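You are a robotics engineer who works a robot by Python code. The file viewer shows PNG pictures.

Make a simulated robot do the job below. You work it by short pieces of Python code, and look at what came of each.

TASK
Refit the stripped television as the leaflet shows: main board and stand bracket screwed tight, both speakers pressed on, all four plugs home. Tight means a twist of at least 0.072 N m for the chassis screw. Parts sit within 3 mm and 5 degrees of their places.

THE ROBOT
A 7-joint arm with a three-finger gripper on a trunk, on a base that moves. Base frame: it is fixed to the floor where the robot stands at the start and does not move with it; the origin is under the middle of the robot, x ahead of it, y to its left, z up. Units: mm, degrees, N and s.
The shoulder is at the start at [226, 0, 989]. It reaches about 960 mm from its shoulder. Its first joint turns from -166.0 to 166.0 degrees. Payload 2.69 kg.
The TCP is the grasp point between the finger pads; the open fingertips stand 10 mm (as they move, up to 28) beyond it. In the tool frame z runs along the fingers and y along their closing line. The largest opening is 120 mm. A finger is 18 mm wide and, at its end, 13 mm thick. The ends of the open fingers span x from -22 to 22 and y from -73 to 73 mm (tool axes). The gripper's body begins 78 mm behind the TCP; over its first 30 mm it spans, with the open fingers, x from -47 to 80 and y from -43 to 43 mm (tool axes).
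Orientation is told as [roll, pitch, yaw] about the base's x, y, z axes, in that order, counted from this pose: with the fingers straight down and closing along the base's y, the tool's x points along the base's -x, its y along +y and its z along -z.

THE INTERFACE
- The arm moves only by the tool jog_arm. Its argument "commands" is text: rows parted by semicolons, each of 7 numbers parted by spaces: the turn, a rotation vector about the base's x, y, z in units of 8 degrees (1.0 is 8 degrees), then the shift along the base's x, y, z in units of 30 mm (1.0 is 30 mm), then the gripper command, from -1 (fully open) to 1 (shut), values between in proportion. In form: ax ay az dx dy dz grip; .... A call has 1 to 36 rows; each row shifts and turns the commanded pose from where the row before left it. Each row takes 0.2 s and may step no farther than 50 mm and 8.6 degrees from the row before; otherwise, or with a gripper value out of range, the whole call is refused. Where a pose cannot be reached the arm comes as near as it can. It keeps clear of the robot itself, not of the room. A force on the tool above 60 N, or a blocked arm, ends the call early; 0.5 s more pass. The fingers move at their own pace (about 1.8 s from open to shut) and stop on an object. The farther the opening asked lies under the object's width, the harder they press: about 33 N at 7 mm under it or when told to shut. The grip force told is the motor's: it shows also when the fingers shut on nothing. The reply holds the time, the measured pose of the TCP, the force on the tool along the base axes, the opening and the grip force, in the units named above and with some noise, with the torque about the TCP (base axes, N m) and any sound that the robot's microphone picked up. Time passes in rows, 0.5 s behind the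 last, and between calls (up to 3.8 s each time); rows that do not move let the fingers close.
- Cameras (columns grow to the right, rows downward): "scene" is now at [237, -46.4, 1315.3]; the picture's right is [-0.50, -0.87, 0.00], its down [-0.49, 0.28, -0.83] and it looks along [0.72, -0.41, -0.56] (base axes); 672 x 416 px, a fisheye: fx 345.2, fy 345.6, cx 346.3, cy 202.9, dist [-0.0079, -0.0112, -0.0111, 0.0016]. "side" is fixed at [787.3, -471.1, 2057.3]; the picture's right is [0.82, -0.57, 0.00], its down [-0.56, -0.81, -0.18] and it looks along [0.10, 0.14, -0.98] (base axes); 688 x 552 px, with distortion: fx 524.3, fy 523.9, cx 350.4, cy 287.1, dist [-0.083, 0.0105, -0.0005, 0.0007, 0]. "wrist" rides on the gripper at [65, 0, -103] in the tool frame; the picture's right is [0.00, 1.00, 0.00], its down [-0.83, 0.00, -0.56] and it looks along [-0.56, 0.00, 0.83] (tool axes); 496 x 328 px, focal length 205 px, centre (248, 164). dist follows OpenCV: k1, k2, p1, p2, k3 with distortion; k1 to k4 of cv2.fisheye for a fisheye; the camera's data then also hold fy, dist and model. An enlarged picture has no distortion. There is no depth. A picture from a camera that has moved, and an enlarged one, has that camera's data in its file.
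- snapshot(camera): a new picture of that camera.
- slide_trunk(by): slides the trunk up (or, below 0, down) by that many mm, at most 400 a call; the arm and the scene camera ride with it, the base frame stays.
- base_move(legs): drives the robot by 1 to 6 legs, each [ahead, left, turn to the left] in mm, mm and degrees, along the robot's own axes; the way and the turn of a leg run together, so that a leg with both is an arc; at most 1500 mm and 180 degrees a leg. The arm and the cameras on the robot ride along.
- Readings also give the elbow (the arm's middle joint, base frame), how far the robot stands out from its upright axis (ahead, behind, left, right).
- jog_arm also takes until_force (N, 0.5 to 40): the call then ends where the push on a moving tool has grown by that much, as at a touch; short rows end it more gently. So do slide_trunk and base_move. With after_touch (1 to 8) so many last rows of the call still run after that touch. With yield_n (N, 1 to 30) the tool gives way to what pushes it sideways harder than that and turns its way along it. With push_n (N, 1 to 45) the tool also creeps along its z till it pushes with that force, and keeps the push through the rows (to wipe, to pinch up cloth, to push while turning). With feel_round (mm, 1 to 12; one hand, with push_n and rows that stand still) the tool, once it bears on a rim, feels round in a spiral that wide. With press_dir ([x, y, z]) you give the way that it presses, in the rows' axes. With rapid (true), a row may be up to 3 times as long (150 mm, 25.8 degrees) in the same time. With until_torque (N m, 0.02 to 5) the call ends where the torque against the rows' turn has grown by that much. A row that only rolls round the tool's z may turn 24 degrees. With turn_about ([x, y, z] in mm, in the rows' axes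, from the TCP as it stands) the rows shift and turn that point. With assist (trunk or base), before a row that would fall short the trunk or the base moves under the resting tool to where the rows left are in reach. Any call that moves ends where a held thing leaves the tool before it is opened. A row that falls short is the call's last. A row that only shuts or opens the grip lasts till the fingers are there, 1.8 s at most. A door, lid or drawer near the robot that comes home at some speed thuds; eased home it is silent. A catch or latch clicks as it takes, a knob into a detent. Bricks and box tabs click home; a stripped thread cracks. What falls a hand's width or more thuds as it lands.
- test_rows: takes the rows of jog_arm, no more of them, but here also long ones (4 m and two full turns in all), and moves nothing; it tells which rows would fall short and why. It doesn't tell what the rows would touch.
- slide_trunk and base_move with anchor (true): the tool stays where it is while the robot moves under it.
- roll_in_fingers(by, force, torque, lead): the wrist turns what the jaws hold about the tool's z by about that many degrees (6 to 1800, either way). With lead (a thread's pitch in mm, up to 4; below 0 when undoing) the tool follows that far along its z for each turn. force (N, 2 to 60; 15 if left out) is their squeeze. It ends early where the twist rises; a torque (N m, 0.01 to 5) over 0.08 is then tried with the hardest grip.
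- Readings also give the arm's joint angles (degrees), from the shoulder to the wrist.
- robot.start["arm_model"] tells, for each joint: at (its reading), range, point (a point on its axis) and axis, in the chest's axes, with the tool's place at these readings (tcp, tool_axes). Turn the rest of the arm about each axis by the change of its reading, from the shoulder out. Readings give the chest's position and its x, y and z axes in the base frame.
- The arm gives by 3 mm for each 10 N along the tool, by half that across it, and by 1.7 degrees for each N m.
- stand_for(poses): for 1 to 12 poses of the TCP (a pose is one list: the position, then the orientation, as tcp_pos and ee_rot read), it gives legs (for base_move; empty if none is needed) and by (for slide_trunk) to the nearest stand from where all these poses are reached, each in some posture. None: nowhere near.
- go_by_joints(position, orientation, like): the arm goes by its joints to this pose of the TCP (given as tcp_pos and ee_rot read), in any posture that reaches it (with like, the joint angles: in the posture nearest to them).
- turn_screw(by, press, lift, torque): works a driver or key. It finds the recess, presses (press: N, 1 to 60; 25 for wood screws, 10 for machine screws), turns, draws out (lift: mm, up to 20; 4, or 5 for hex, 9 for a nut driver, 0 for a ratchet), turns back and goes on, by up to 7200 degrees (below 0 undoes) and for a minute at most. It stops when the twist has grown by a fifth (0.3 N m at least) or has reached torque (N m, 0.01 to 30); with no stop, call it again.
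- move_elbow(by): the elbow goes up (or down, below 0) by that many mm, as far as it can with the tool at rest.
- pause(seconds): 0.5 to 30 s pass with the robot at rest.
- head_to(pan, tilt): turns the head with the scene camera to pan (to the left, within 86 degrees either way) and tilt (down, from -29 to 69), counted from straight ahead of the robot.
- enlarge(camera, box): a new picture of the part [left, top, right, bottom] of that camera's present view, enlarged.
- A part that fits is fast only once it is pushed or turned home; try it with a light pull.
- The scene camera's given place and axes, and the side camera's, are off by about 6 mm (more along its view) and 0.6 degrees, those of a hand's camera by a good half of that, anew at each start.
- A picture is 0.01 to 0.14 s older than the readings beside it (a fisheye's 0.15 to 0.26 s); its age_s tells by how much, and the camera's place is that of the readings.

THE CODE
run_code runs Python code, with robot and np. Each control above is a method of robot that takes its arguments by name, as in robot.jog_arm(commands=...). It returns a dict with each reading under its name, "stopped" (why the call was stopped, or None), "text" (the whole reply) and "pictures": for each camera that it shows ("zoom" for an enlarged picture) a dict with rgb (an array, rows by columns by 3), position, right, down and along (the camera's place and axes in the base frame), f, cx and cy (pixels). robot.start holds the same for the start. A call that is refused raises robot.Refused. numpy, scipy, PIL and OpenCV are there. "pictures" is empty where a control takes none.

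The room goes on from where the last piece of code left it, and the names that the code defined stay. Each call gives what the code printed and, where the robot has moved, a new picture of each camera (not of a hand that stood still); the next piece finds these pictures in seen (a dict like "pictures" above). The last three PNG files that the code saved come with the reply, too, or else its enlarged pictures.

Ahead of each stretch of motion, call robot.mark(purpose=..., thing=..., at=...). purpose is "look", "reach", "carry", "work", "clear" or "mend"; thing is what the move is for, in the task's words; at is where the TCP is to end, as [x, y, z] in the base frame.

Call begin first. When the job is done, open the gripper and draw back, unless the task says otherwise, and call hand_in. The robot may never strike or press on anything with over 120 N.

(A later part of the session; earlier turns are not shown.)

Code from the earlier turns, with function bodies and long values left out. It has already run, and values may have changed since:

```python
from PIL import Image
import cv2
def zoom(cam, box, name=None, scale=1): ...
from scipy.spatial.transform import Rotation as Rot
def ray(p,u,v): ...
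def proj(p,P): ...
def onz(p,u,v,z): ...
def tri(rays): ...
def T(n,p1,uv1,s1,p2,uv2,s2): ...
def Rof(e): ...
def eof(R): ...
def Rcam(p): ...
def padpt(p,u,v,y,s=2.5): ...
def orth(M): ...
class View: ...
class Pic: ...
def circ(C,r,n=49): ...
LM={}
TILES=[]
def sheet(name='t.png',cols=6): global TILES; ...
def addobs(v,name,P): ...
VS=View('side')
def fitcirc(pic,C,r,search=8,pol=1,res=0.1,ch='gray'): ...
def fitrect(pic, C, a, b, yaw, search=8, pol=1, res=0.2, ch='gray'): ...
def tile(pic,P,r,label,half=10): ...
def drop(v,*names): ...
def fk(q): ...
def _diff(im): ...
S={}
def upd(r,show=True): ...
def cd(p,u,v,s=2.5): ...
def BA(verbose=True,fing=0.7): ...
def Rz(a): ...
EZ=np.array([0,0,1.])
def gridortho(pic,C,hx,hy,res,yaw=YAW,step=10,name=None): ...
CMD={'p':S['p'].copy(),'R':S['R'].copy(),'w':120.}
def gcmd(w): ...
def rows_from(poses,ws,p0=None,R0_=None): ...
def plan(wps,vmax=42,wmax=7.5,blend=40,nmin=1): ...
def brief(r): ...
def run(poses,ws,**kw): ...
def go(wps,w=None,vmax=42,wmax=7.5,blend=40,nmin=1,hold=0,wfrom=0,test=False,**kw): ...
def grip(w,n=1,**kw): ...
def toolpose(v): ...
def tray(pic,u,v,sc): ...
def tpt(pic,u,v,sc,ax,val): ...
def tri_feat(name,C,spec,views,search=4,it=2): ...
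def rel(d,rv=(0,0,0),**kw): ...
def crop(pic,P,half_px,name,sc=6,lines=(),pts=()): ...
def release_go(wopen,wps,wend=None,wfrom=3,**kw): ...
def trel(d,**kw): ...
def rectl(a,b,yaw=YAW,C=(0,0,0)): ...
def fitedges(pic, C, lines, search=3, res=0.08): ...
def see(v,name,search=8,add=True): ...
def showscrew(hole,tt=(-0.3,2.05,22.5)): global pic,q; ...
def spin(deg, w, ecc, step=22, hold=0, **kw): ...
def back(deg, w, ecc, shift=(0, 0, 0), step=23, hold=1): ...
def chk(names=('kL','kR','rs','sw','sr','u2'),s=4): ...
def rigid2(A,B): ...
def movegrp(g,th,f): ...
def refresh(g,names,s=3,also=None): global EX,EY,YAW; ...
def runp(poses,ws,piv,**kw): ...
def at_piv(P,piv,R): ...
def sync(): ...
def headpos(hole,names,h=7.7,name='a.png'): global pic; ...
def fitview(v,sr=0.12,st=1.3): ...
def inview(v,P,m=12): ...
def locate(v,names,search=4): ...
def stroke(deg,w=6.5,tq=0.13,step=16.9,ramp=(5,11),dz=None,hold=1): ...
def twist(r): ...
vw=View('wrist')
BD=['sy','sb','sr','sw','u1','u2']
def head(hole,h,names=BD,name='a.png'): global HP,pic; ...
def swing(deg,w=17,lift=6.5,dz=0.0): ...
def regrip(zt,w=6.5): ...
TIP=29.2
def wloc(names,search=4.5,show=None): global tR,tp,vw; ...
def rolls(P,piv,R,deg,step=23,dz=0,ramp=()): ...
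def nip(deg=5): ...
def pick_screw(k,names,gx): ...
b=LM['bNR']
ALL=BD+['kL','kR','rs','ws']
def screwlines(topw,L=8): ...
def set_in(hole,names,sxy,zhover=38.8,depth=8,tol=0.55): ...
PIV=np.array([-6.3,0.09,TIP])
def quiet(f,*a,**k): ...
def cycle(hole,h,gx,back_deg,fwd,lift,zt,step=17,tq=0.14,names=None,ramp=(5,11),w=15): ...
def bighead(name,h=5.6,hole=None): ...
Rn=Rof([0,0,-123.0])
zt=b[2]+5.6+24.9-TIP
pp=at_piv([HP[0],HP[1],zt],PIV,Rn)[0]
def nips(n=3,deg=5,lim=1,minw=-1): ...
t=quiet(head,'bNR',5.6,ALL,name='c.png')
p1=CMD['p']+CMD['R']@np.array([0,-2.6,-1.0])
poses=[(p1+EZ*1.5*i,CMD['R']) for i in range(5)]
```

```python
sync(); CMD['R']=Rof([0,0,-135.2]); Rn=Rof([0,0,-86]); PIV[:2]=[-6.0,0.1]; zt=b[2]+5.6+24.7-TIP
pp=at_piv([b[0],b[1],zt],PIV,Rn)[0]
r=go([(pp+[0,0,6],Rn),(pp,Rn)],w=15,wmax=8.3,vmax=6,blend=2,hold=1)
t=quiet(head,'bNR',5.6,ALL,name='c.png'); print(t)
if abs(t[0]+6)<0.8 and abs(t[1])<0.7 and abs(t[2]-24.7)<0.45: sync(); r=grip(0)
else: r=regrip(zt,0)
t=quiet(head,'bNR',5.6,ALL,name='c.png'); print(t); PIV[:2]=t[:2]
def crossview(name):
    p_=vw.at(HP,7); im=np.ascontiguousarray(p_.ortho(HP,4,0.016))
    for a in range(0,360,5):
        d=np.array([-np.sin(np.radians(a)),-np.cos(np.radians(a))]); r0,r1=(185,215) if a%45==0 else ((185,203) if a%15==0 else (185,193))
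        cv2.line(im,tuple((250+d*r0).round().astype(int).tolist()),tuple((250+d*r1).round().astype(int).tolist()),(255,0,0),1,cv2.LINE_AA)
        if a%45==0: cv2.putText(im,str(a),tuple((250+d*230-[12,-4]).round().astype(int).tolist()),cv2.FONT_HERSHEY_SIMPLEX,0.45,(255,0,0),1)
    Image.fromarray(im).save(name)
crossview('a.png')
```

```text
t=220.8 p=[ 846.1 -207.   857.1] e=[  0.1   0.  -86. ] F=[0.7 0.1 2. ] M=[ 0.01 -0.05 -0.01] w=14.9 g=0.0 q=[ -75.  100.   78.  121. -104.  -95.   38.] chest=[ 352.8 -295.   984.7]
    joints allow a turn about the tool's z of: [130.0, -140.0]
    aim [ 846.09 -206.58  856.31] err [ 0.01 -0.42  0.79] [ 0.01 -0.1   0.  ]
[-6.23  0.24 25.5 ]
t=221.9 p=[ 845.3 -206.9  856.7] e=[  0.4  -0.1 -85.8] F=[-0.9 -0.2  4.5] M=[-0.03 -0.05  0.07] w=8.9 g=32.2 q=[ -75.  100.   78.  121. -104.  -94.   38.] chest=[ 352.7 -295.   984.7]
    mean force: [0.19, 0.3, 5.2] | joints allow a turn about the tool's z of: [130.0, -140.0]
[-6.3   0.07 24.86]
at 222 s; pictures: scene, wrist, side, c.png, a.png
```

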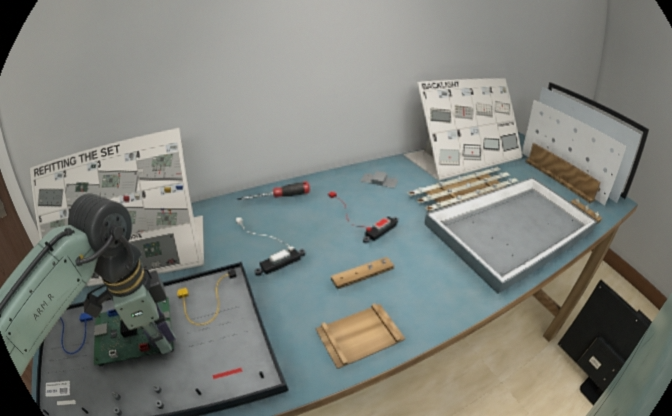

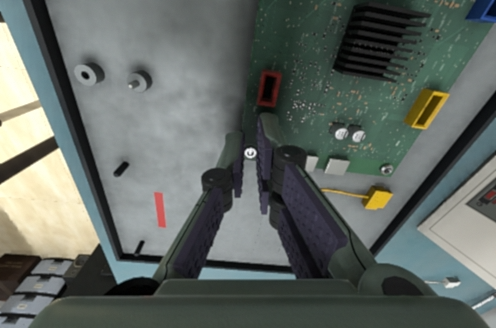

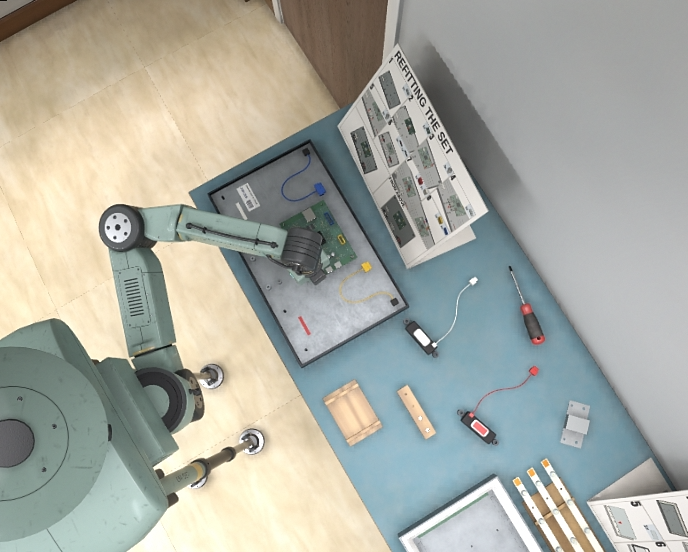

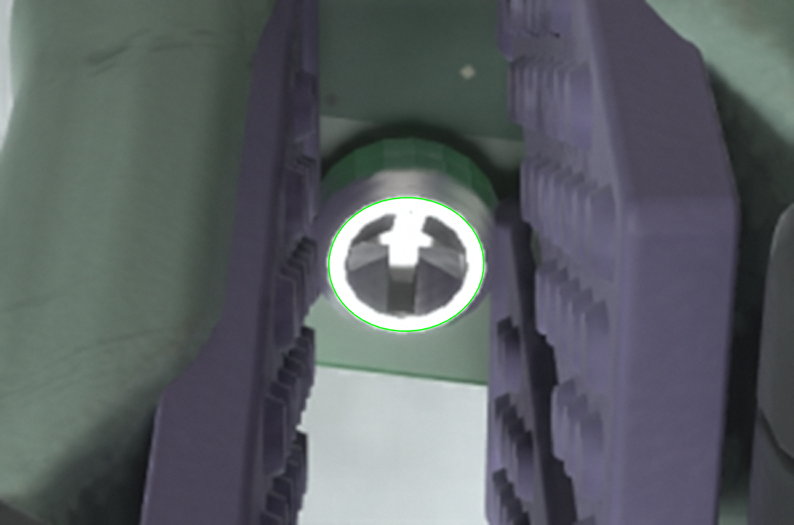

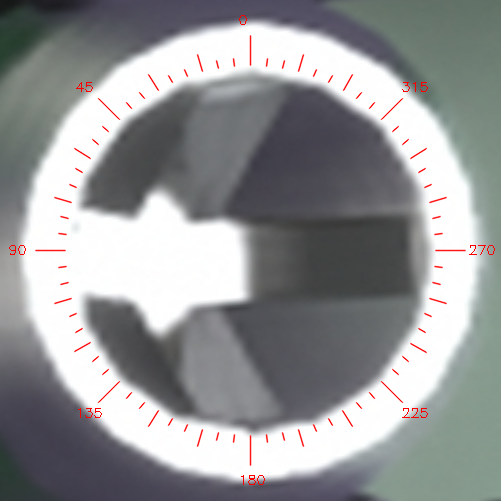

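```python
nips(5,7,minw=8)
t=quiet(head,'bNR',5.6,ALL,name='c.png'); print(t)
crossview('a.png')
```

```text
t=222.6 p=[ 846.6 -207.7  857.4] e=[  0.3   0.1 -92.7] F=[-1.2  0.9  2.8] M=[-0.01  0.08  0.07] w=8.9 g=33.0 q=[ -74.  100.   78.  121. -104.  -95.   45.] chest=[ 352.7 -295.   985. ]
    joints allow a turn about the tool's z of: [130.0, -150.0]
t=223.4 p=[ 846.8 -208.3  856.1] e=[  0.2   0.2 -99.7] F=[1.9 1.2 2.8] M=[ 0.09 -0.01  0.07] w=8.9 g=32.8 q=[ -74.   99.   78.  121. -104.  -96.   51.] chest=[ 352.9 -294.9  984.9]
    joints allow a turn about the tool's z of: [120.0, -150.0]
t=224.2 p=[ 848.5 -207.6  855.9] e=[   0.    -0.2 -106.8] F=[1.  1.5 2.9] M=[0.02 0.   0.07] w=8.9 g=33.2 q=[ -74.   98.   78.  120. -103.  -96.   58.] chest=[ 352.7 -294.9  985. ]
    joints allow a turn about the tool's z of: [110.0, -160.0]
t=225.0 p=[ 847.9 -208.2  856.2] e=[   0.     0.1 -114.2] F=[-2.1  2.1  2.8] M=[0.05 0.01 0.03] w=8.9 g=33.4 q=[ -74.   98.   78.  120. -103.  -97.   66.] chest=[ 352.7 -294.9  985. ]
    joints allow a turn about the tool's z of: [100.0, -170.0]
t=225.7 p=[ 848.4 -208.6  856.3] e=[  -0.1    0.2 -120.8] F=[2.  0.7 3.7] M=[ 0.01 -0.04  0.08] w=8.9 g=32.8 q=[ -73.   97.   77.  120. -103.  -98.   72.] chest=[ 352.9 -295.   985. ]
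    joints allow a turn about the tool's z of: [100.0, -180.0]
twists [0.078, 0.059, 0.067, 0.047, 0.072] mean 0.064
[-5.74  0.13 24.78]
at 226 s; pictures: scene, wrist, side, c.png, a.png
```

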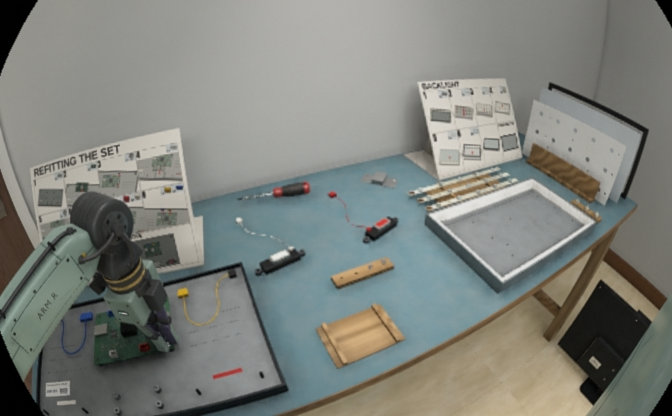

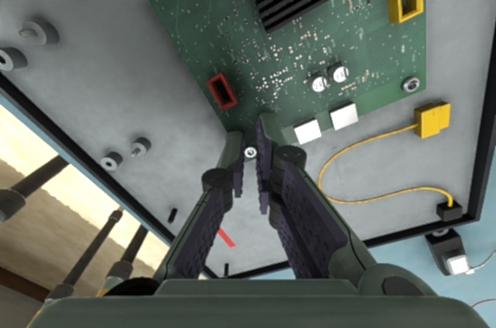

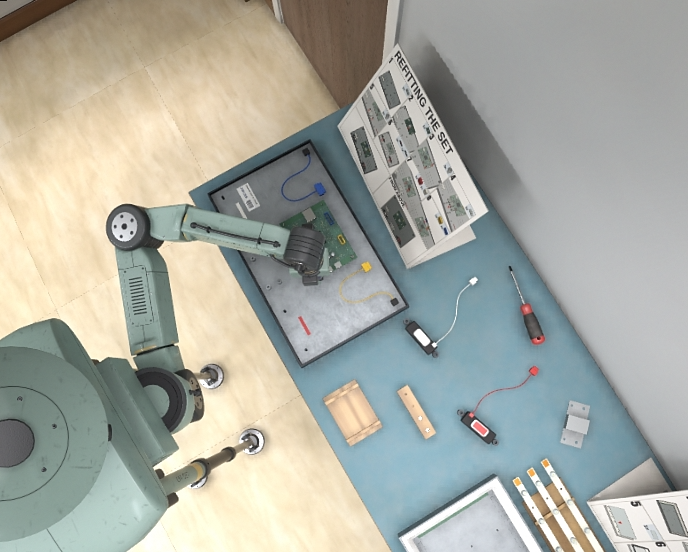

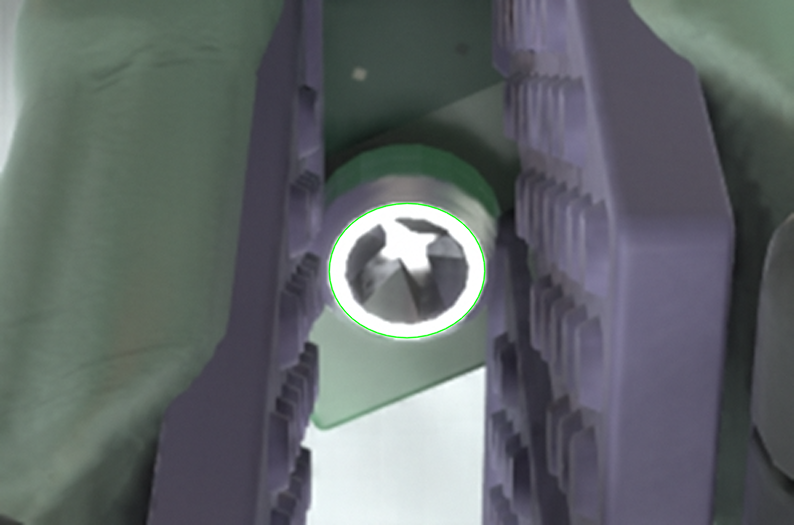

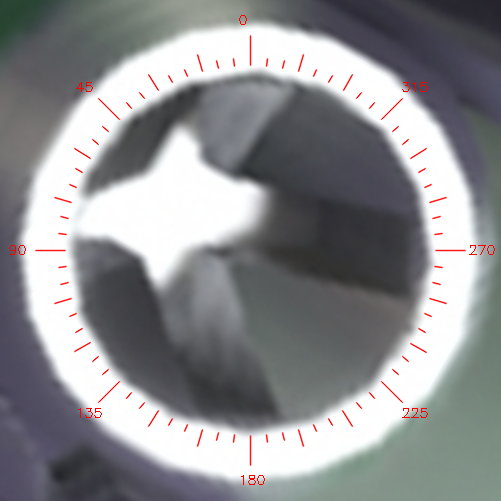

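```python
vc=View('scene'); locate(vc,['rs','s2','s3','sy'],3); TILES.clear()
DC=np.array([1225,-590,815.])
pa=VS.at(DC,125); pa.save('a.png',1.7)
pb=vc.at(DC,110); pb.save('b.png',1.7)
pc=VS.at([1165,-855,800],70); pc.save('c.png',1.5)
```

```text
view scene 113 d [-0.23  0.02  0.04  1.88  2.25 -2.54] {'rs': 0.12, 's2': 0.15, 's3': 0.1, 'sy': 0.11} of 4
at 226 s; pictures: a.png, b.png, c.png
```

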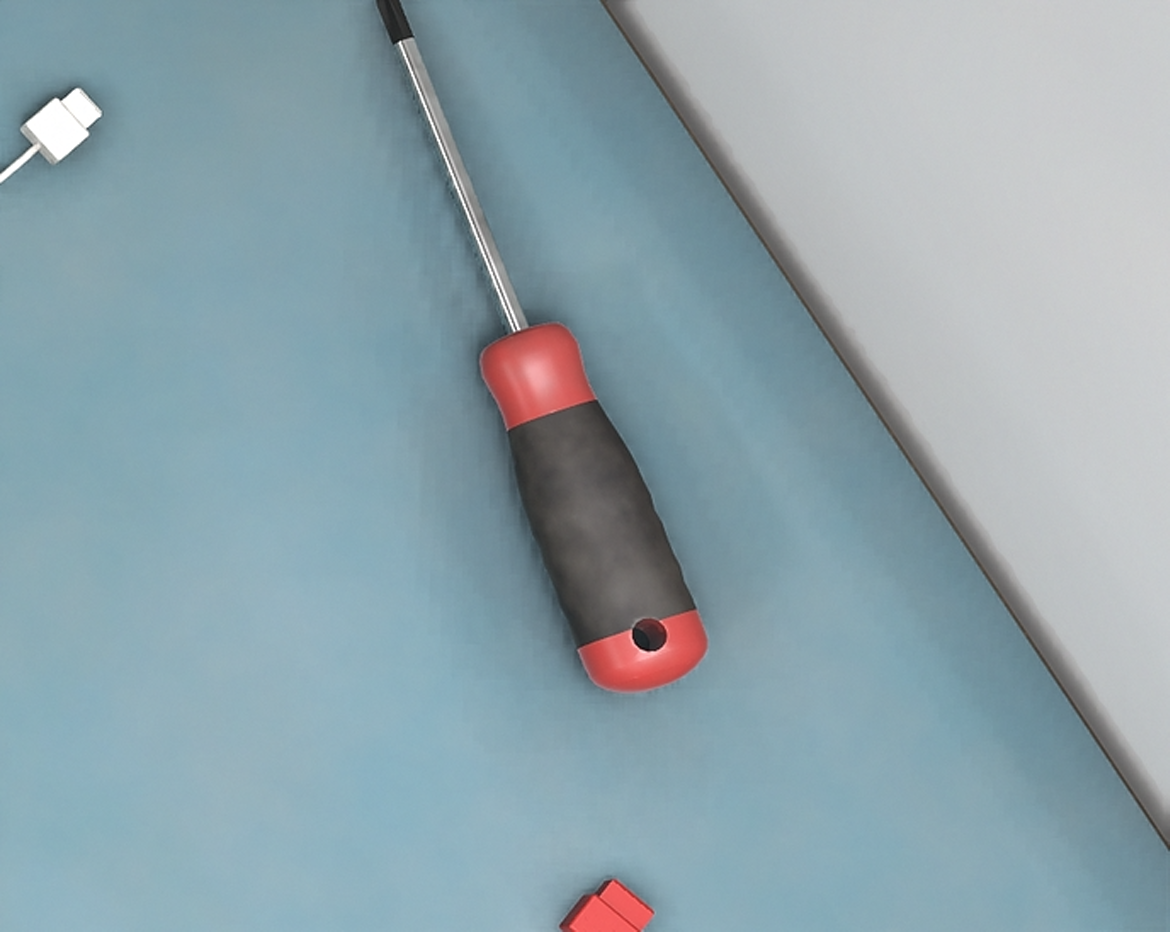

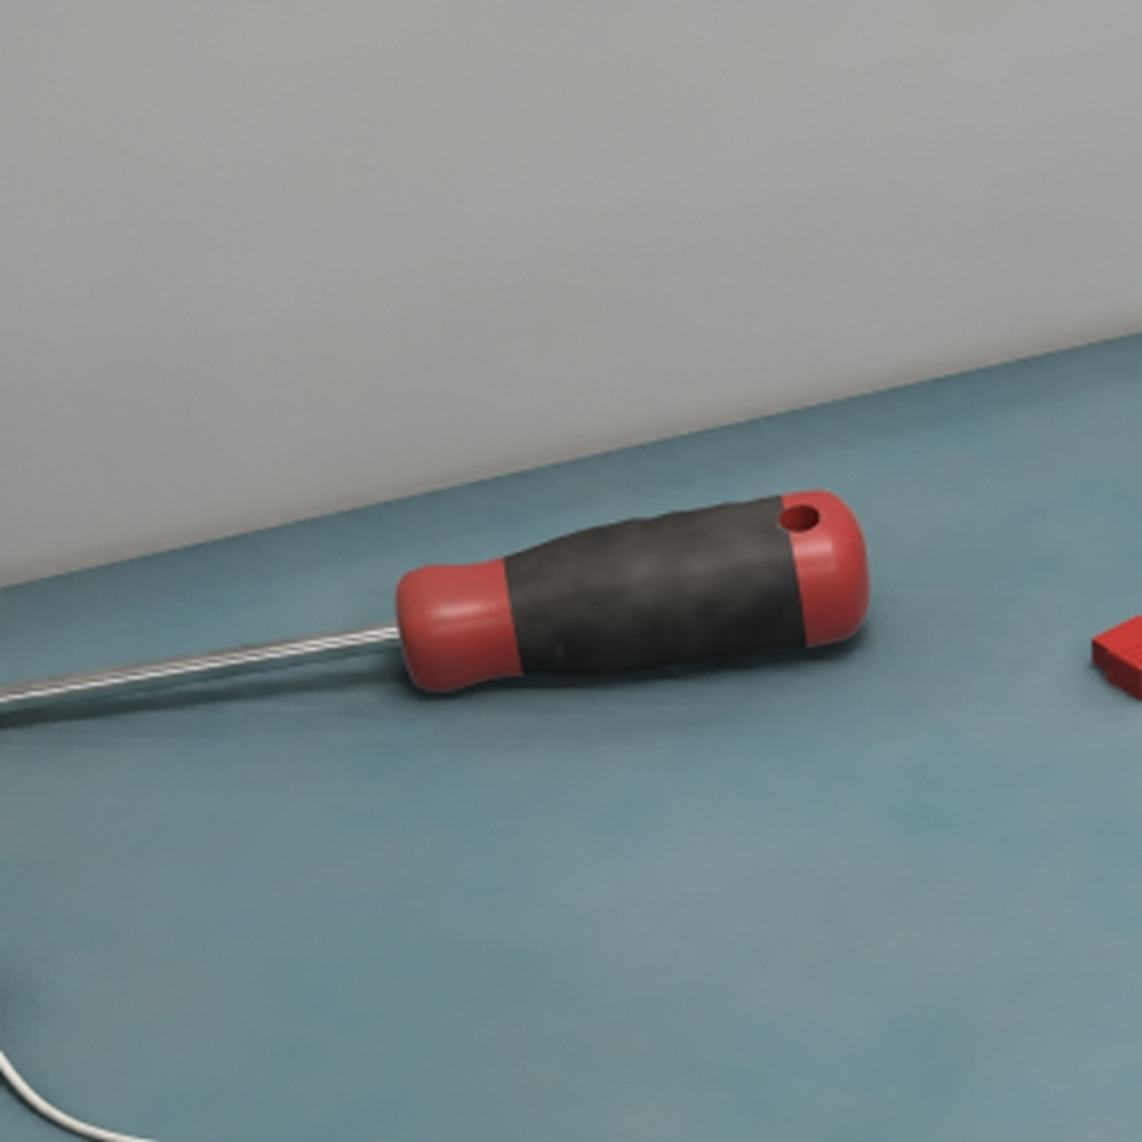

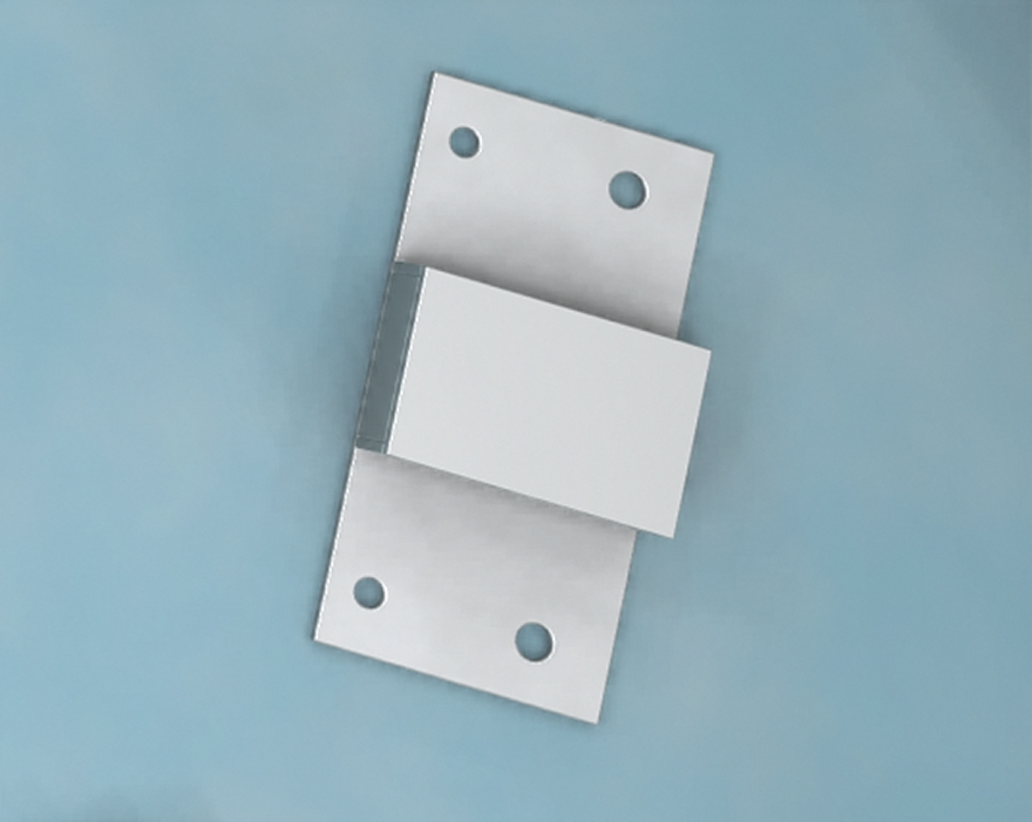

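```python
vc.d=np.array([-0.2,0.3,0]*0+[0,0,0,-0.2,0.3,0.1])
hole,e=tri([pa.ray(649,635,1.7),pb.ray(799,518,1.7)]); print('hang hole',hole,e)
P,e=tri([pa.ray(552,419,1.7),pb.ray(513,616,1.7)]); print('neck',P,e)
P2,e=tri([pa.ray(638,632,1.7),pb.ray(795,570,1.7)]); print('rear band',P2,e)
for uv in [(578,648),(697,609),(530,535),(652,495),(507,430),(597,401),(518,330),(403,40),(652,690)]: print(uv,pa.onz(*uv,815,1.7))
print('edge',pa.onz(605,0,797,1.7),pa.onz(1168,848,797,1.7))
BH={}
for k,uv,rr in [('k1',(464,142),2.8),('k2',(369,593),2.8),('k3',(627,190),3.4),('k4',(534,642),3.4)]:
    BH[k]=tri_feat(k,pc.onz(*uv,799,1.5),(rr,1,'diff'),[VS,vc],3)
sheet(cols=4)
Dtip=pa.onz(383,-15,812,1.7); pt=VS.at(Dtip,15); pt.save('a.png',1.5); q=crop(vc.at(Dtip,15),Dtip,70,'b.png',6)
sp=robot.start['pictures']['side']
for uv in [(125,345),(162,408),(108,442),(73,383)]: print('foot',onz(sp,*uv,10))
print(robot.stand_for(poses=[[1165,-855,830,0,0,-43],[1215,-600,830,0,0,76],[745,-90,850,0,0,-4]])['text'])
```

```text
hang hole [1207.32 -634.16  828.98] [np.float64(0.07990900483627943), np.float64(0.0799090048363171)]
neck [1227.89 -574.71  810.71] [np.float64(0.402667757653164), np.float64(0.40266775765315316)]
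rear band [1210.46 -633.72  814.17] [np.float64(0.20033412227130223), np.float64(0.20033412227140757)]
(578, 648) [1194.04 -628.15  815.  ]
(697, 609) [1227.12 -637.8   815.  ]
(530, 535) [1201.96 -596.57  815.  ]
(652, 495) [1236.04 -606.45  815.  ]
(507, 430) [1214.26 -570.26  815.  ]
(597, 401) [1239.41 -577.66  815.  ]
(518, 330) [1233.5  -550.05  815.  ]
(403, 40) [1256.56 -467.76  815.  ]
(652, 690) [1203.65 -648.29  815.  ]
edge [1317.29 -490.37  797.  ] [1299.51 -763.24  797.  ]
k1 [1187.36 -812.53  798.7 ] [0.02 0.02]
k2 [1124.15 -864.78  798.87] [0.03 0.03]
k3 [1206.48 -835.57  798.89] [0.03 0.03]
k4 [1143.33 -887.93  798.79] [0.01 0.01]
foot [142.95 138.74  10.  ]
foot [ 137.74 -148.32   10.  ]
foot [ -94.24 -139.9    10.  ]
foot [-95.03 126.5   10.  ]
legs: [[300.0, -150.0, 0.0]]
by: 0.0
at 226 s; pictures: scene, wrist, side, t.png, a.png, b.png
```

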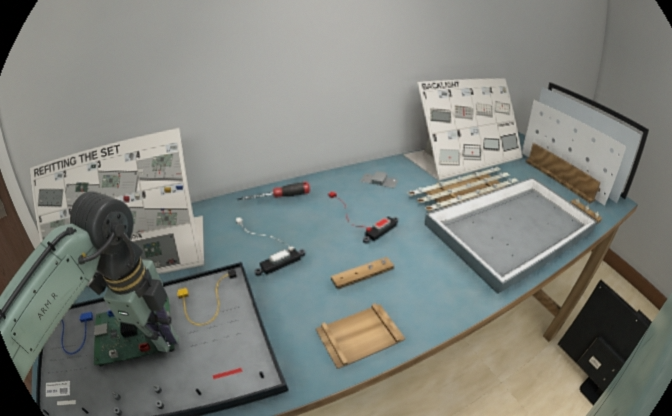

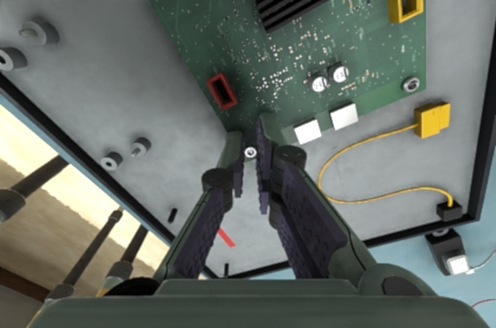

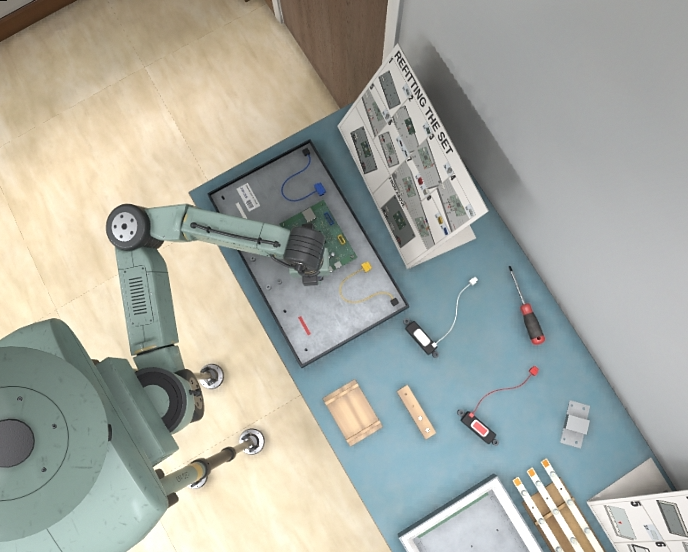

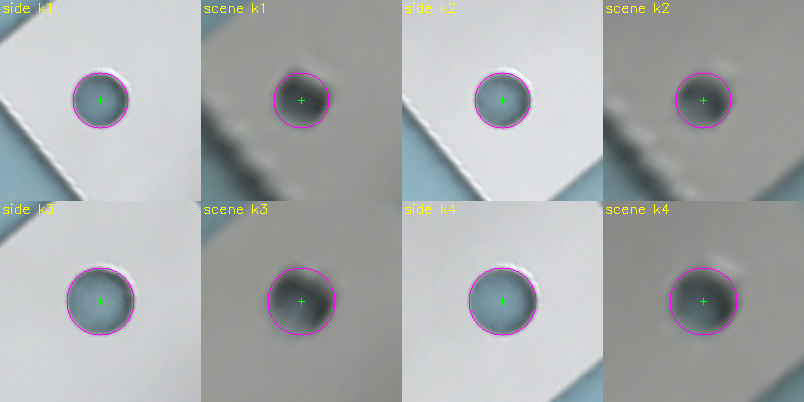

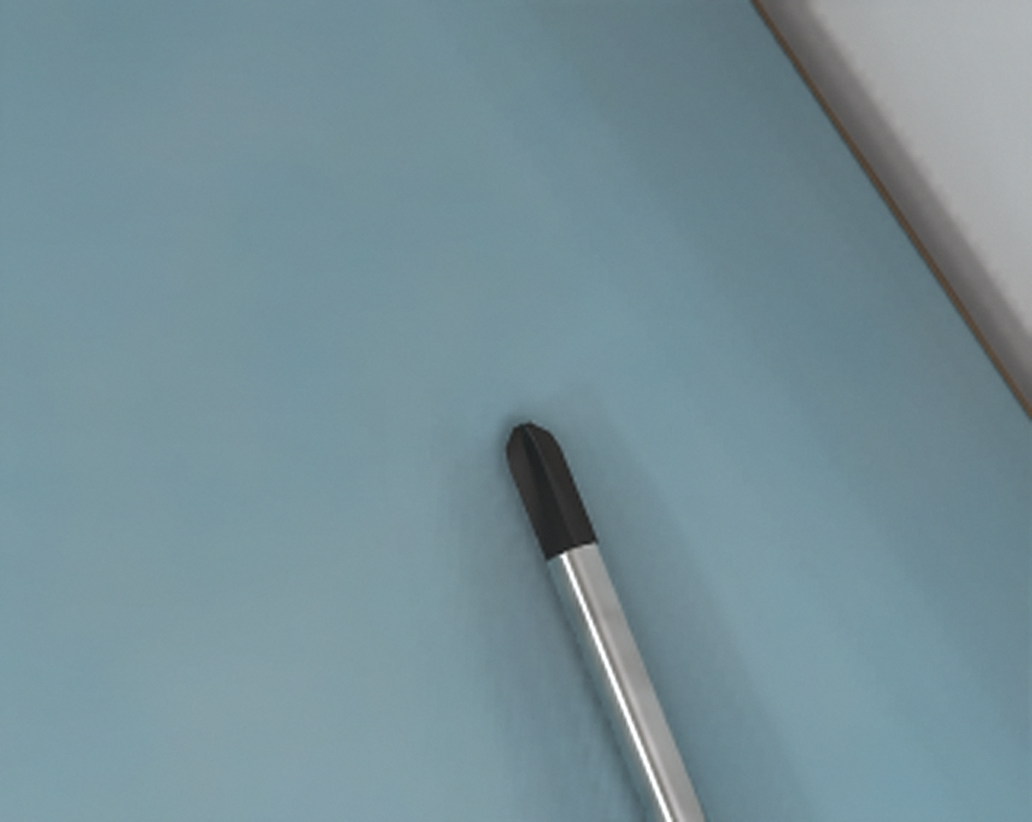

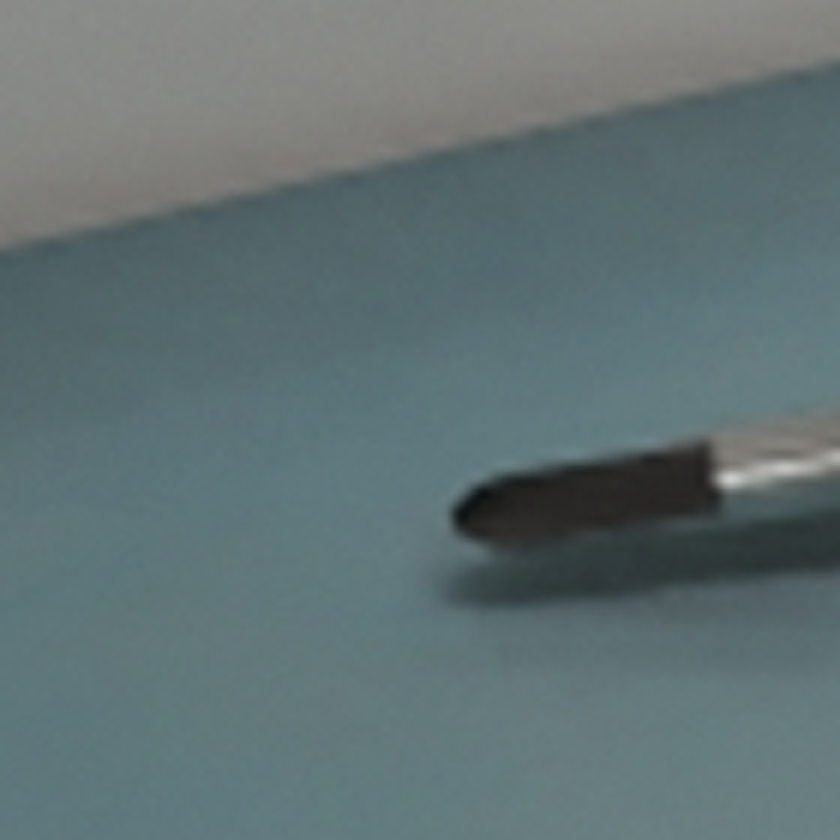

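```python
Dtip,e=tri([pt.ray(524,424,1.5),q.ray(452,515,6)]); print(Dtip,e)
Drear=np.array([1210.5,-633.3,814.3]); DU=(Dtip-Drear)/np.linalg.norm(Dtip-Drear); DG=Drear+DU*23; print(DU,DG,np.linalg.norm(Dtip-DG))
sync(); CMD['R']=Rof([0,0,-120.8])
robot.mark(purpose='clear',thing='chassis screw',at=[860,-230,950])
r=release_go(16,[(CMD['p']+[0,0,35],None),(CMD['p']+[15,-30,95],[0,0,-85])],wend=56,wfrom=2,blend=20,wmax=8.3)
robot.mark(purpose='reach',thing='screwdriver',at=[1215,-615,833])
r=upd(robot.base_move(legs=[[135,-235,0]]))
r=upd(robot.head_to(pan=28,tilt=48))
```

```text
[1265.3  -453.    803.37] [np.float64(0.012217206881441121), np.float64(0.012217206881470929)]
[ 0.29  0.96 -0.06] [1217.18 -611.33  812.97] 165.7603684548853
t=228.1 p=[ 865.8 -237.9  951.6] e=[ -0.1   0.1 -85.1] F=[0.6 0.  0.1] M=[0.01 0.02 0.01] w=55.6 g=0.0 q=[ -69.  110.   72.  112. -115.  -99.   37.] chest=[ 352.9 -295.   984.9]
    joints allow a turn about the tool's z of: [140.0, -60.0]
    aim [ 864.59 -237.57  951.4 ] err [ 1.21 -0.33  0.2 ] [ 0.09  0.11 -0.1 ]
time: 230.6
tcp_pos: [1003.1, -475.8, 951.0]
ee_rot: [0.0, 0.1, -85.5]
wrist_force: [-1.0, 0.3, -0.8]
ft_torque: [-0.02, 0.01, 0.0]
gripper_width: 55.6
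grasp_force: 0.0
joint angles: [-68.7, 109.5, 71.5, 111.8, -115.1, -98.9, 36.7]
elbow: [744.3, -235.2, 1116.9]
trunk travel left (down, up): [-562.0, 51.0]
robot x, y, heading: [362.5, -526.9, -0.7]
stands out: [689.0, 306.0, 374.0, 306.0]
chest position: [489.4, -530.7, 986.2]
chest axes: [[1.0, -0.008, 0.0002], [0.008, 1.0, -0.0002], [-0.0001, 0.0002, 1.0]]
head pan, tilt: [-29.8, 34.2]
time: 232.3
tcp_pos: [1002.5, -478.3, 950.6]
ee_rot: [0.0, 0.1, -85.5]
wrist_force: [-0.2, 0.1, 0.0]
ft_torque: [-0.01, 0.05, -0.02]
gripper_width: 55.6
grasp_force: 0.1
joint angles: [-68.7, 109.5, 71.5, 111.9, -115.1, -98.9, 36.7]
elbow: [744.3, -235.2, 1116.9]
trunk travel left (down, up): [-562.0, 51.0]
robot x, y, heading: [362.7, -527.3, -0.7]
stands out: [689.0, 306.0, 374.0, 306.0]
chest position: [489.7, -531.2, 986.2]
chest axes: [[1.0, -0.008, 0.0], [0.008, 1.0, 0.0], [0.0, 0.0, 1.0]]
head pan, tilt: [27.9, 48.0]
at 232 s; pictures: scene, wrist, side
```

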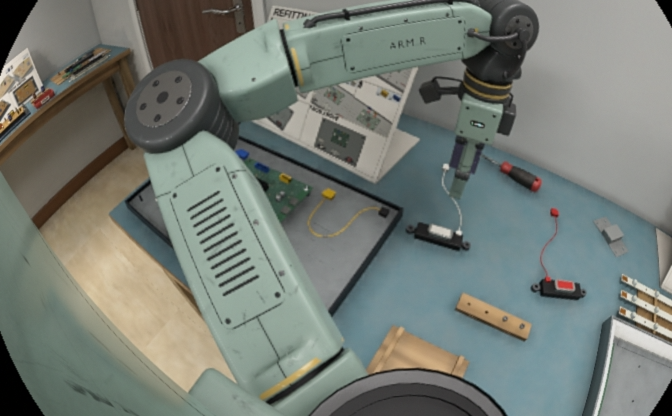

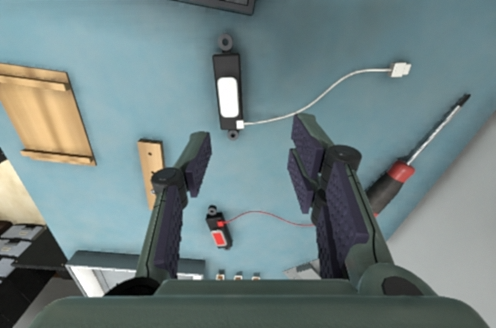

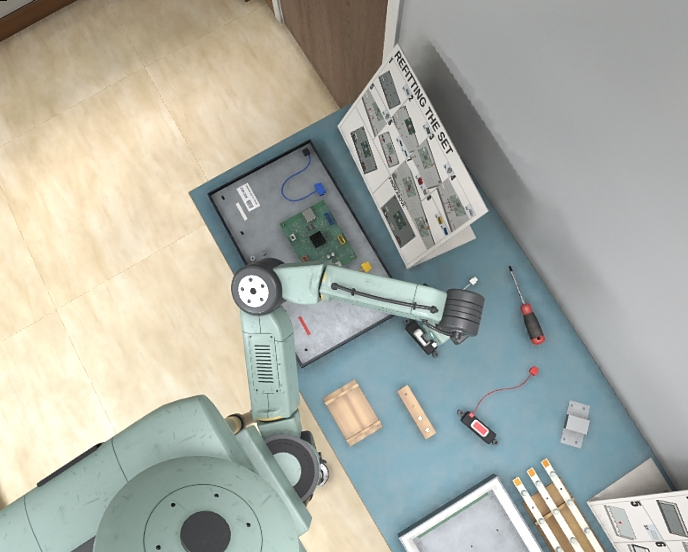

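```python
def fromread(): CMD['p']=S['p'].copy(); CMD['R']=S['R'].copy()
fromread()
n_=-EZ+DU*(DU@EZ); n_/=np.linalg.norm(n_); al=np.radians(17)
tz=np.cos(al)*n_+np.sin(al)*DU; tx=-(np.cos(al)*DU-np.sin(al)*n_); RD=np.stack([tx,np.cross(tz,tx),tz],1); print(eof(RD))
PD=DG-tz*19.0; print(PD, 'lowest corner',(PD+RD@[22,0,27.8])[2])
wp=[(PD-tz*90,RD),(PD-tz*32,RD)]
go(wp,wmax=8.3,blend=40,test=True)
r=go(wp,wmax=8.3,blend=40,hold=1)
vw=View('wrist'); pic=vw.at(DG,55); L=[np.array([Drear-DU*16,Dtip])]+[np.array([Drear+RD[:,1]*s*17.3,Drear+DU*40+RD[:,1]*s*17.3]) for s in(-1,1)]
pic.save('a.png',2,lines=L,pts=[hole,DG])
```

```text
[  0.   -13.68  73.09]
[1215.87 -615.63  831.43] lowest corner 799.2146558045952
23 every row is in reach
t=237.3 p=[1214.4 -622.5  864.6] e=[  0.  -13.4  73.3] F=[0.3 0.  0.3] M=[ 0.   -0.02  0.01] w=55.6 g=0.0 q=[ -22.  106.   96.   69.  -96.  -97. -119.] chest=[ 489.6 -531.2  986.6]
    joints allow a turn about the tool's z of: [290.0, -50.0]
    aim [1213.67 -622.87  862.52] err [0.73 0.37 2.08] [-0.27  0.08  0.21]
at 237 s; pictures: scene, wrist, side, a.png
```

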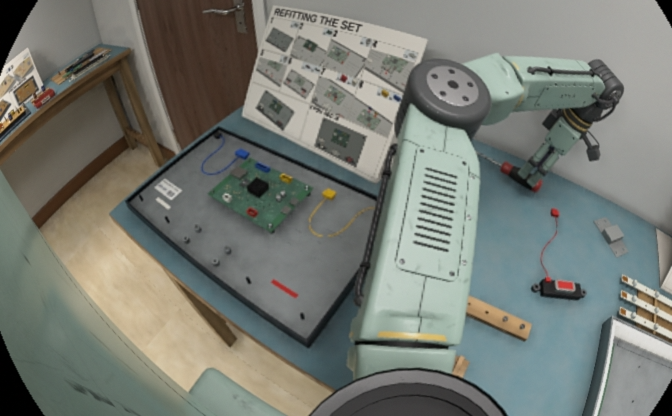

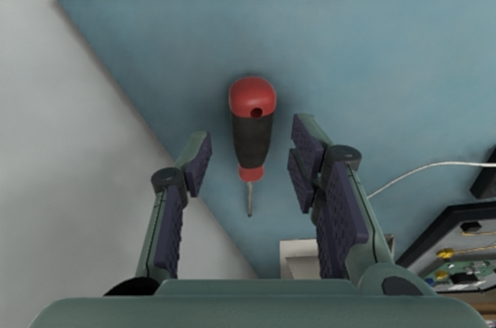

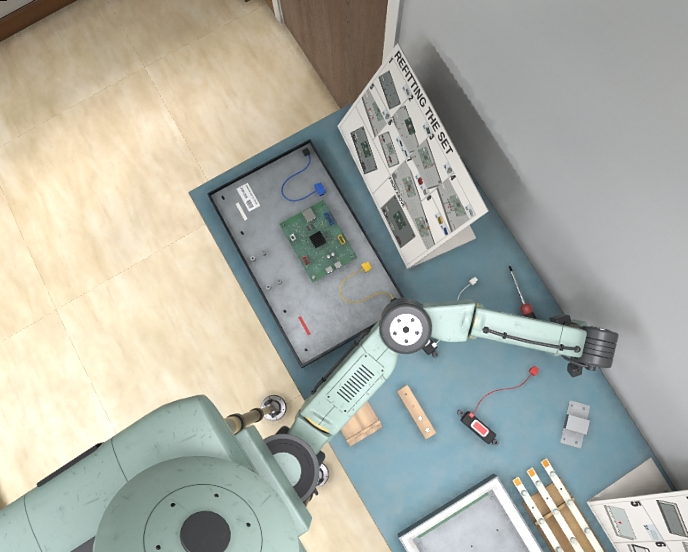

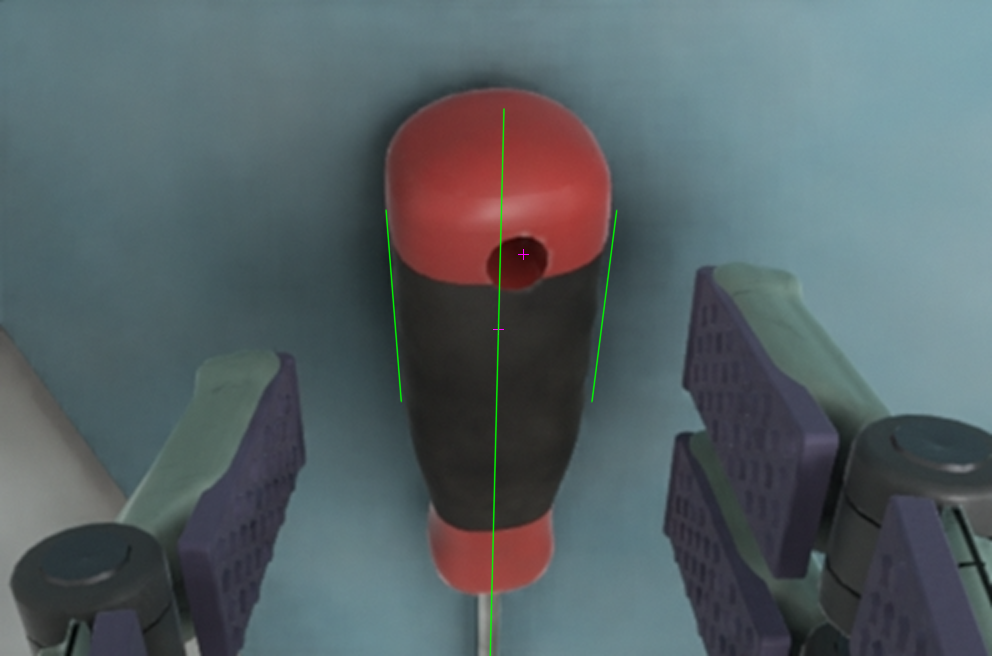

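```python
refresh('ch',['kL','kR','rs','ws'],3); refresh('bd',BD,3); TILES.clear()
def crossim(v,P):
    p_=v.at(P,7); P=fitedges(p_,P,[circ([0,0,0],3.6),circ([0,0,0],2.87)],1.0); im=np.ascontiguousarray(p_.ortho(P,4,0.016))
    for a in range(0,360,5):
        d=np.array([-np.sin(np.radians(a)),-np.cos(np.radians(a))]); r0,r1=(185,215) if a%45==0 else ((185,203) if a%15==0 else (185,193))
        cv2.line(im,tuple((250+d*r0).round().astype(int).tolist()),tuple((250+d*r1).round().astype(int).tolist()),(255,0,0),1,cv2.LINE_AA)
        if a%45==0: cv2.putText(im,str(a),tuple((250+d*230-[12,-4]).round().astype(int).tolist()),cv2.FONT_HERSHEY_SIMPLEX,0.45,(255,0,0),1)
    return im
Image.fromarray(np.hstack([crossim(VS,LM[k]+[0,0,5.6]) for k in('bFR','bNR')])).save('b.png')
print(toolpose(vw)[0]-CMD['p'])
r=go([(PD+RD@[0,-0.7,0.3],RD)],vmax=14,hold=0)
r=grip(0)
vw=View('wrist'); pic=vw.at(DG,55); pic.save('a.png',2,lines=L,pts=[hole,DG])
```

```text
ch turn 0.01 shift [ 0.06 -0.04] res [0.01 0.01 0.   0.  ]
bd turn 0.0 shift [ 0.06 -0.05] res [0.03 0.04 0.05 0.05 0.08 0.08]
[2.42 1.32 1.83]
t=238.7 p=[1219.  -615.9  832.3] e=[  0.  -13.5  73.2] F=[-0.5  0.1  0.1] M=[-0.01 -0.02  0.01] w=55.6 g=0.1 q=[ -23.  104.   99.   70.  -95.  -94. -119.] chest=[ 490.1 -532.   984.5]
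    joints allow a turn about the tool's z of: [290.0, -50.0]
    aim [1216.56 -615.77  831.14] err [ 2.44 -0.13  1.16] [-0.17  0.05  0.11]
t=239.7 p=[1217.6 -615.3  834. ] e=[  0.1 -13.5  73.1] F=[-2.2 -1.1  2.2] M=[-0.08  0.2   0.01] w=33.6 g=33.0 q=[ -23.  104.   99.   70.  -95.  -94. -119.] chest=[ 489.8 -532.   984.5]
    mean force: [-1.13, -0.15, 1.24] | joints allow a turn about the tool's z of: [290.0, -50.0]
    aim [1216.56 -615.77  831.14] err [1.04 0.47 2.86] [-0.14  0.15  0.03]
at 240 s; pictures: scene, wrist, side, b.png, a.png
```

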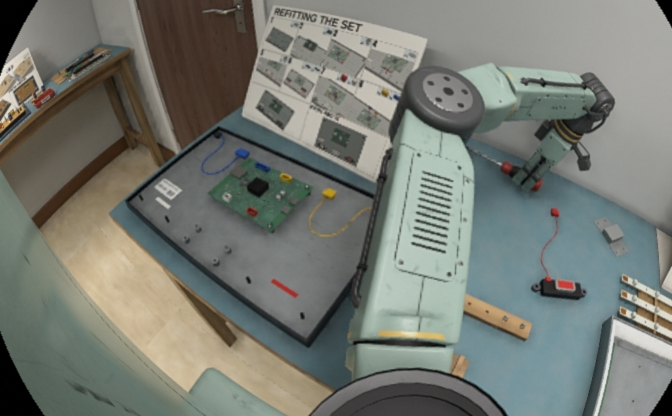

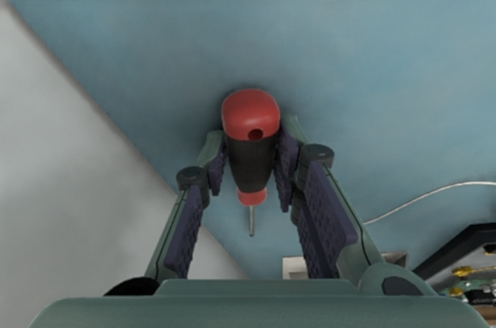

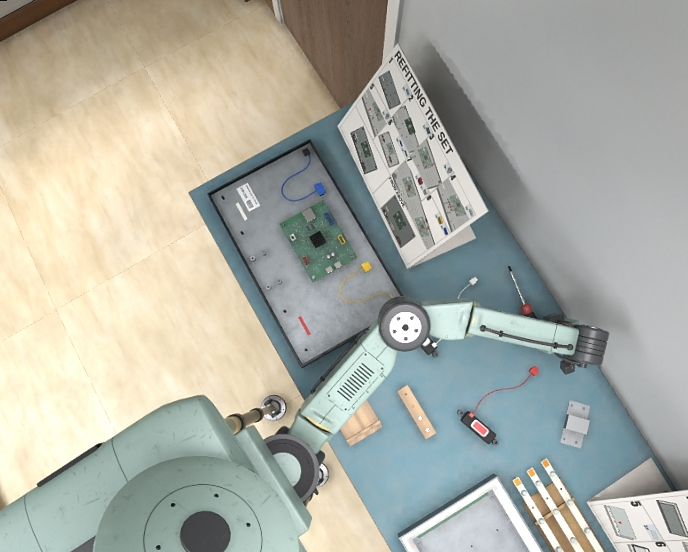

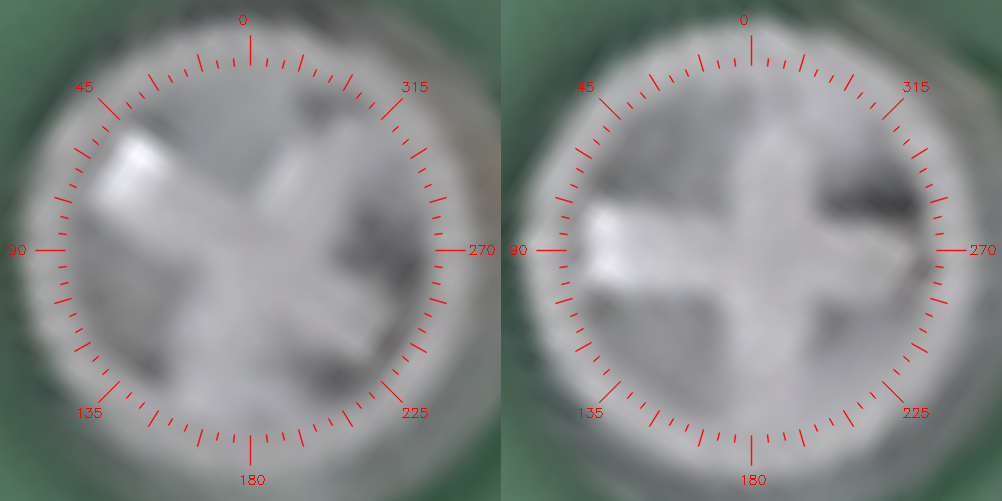

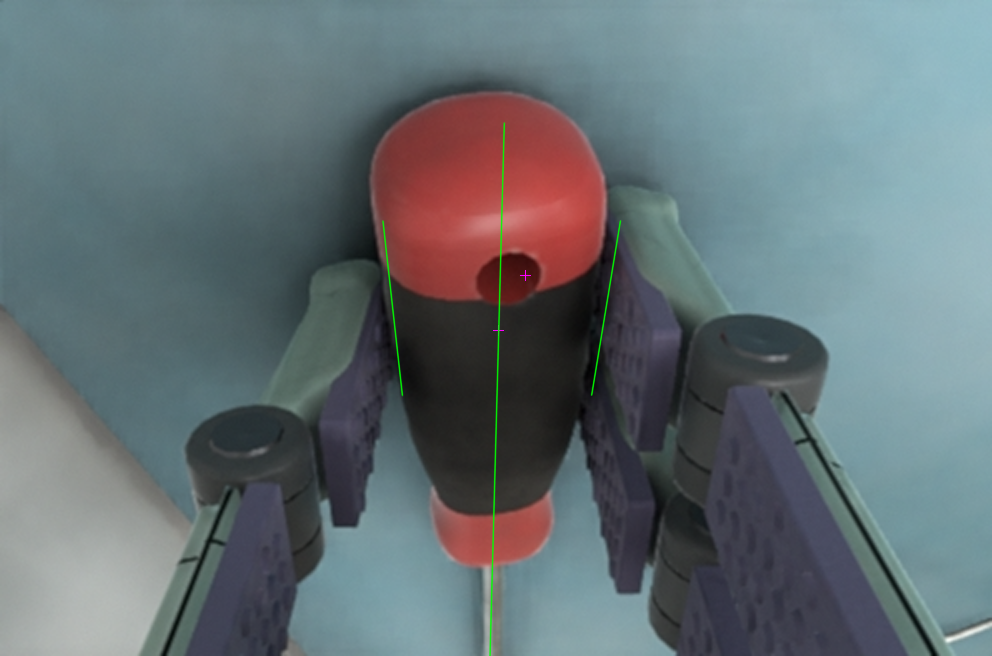

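```python
DHOME=(S['p'].copy()-[0.5,0,1],RD.copy())
TT=RD.T@(Dtip-np.array([1216.5,-615.6,833.5])); TT[1]=0.3; TU=RD.T@DU; print(TT,TU)
def Rdrv(A):
    # driver axis TU straight down, tool pointing to azimuth A
    n=np.array([0,0,1.])-TU*TU[2]; n/=np.linalg.norm(n); Mt=np.stack([TU,n,np.cross(TU,n)],1)
    f=Rz(A)[:,0]; Mw=np.stack([-EZ,f,np.cross(-EZ,f)],1); return Mw@Mt.T
def drv_path(hole,A,hh=12):
    ph,R=at_piv(LM[hole]+[0,0,5.6+hh],TT,Rdrv(A))
    Rm=Rot.from_rotvec(Rot.from_matrix(R@CMD['R'].T).as_rotvec()*0.45).as_matrix()@CMD['R']
    return [(CMD['p']+[-10,0,70],None),(np.array([1000,-480,1020.]),Rm),(ph+[0,0,35],R),(ph,R)]
for hole,A in [('bFR',-42.5),('bNR',-11),('bNR',-40)]:
    print(hole,A); go(drv_path(hole,A),blend=50,test=True)
```

```text
[-157.82    0.3    69.43] [-0.96 -0.    0.29]
bFR -42.5
19 every row is in reach
bNR -11
22 every row is in reach
bNR -40
20 every row is in reach
at 240 s; pictures: scene, wrist, side
```

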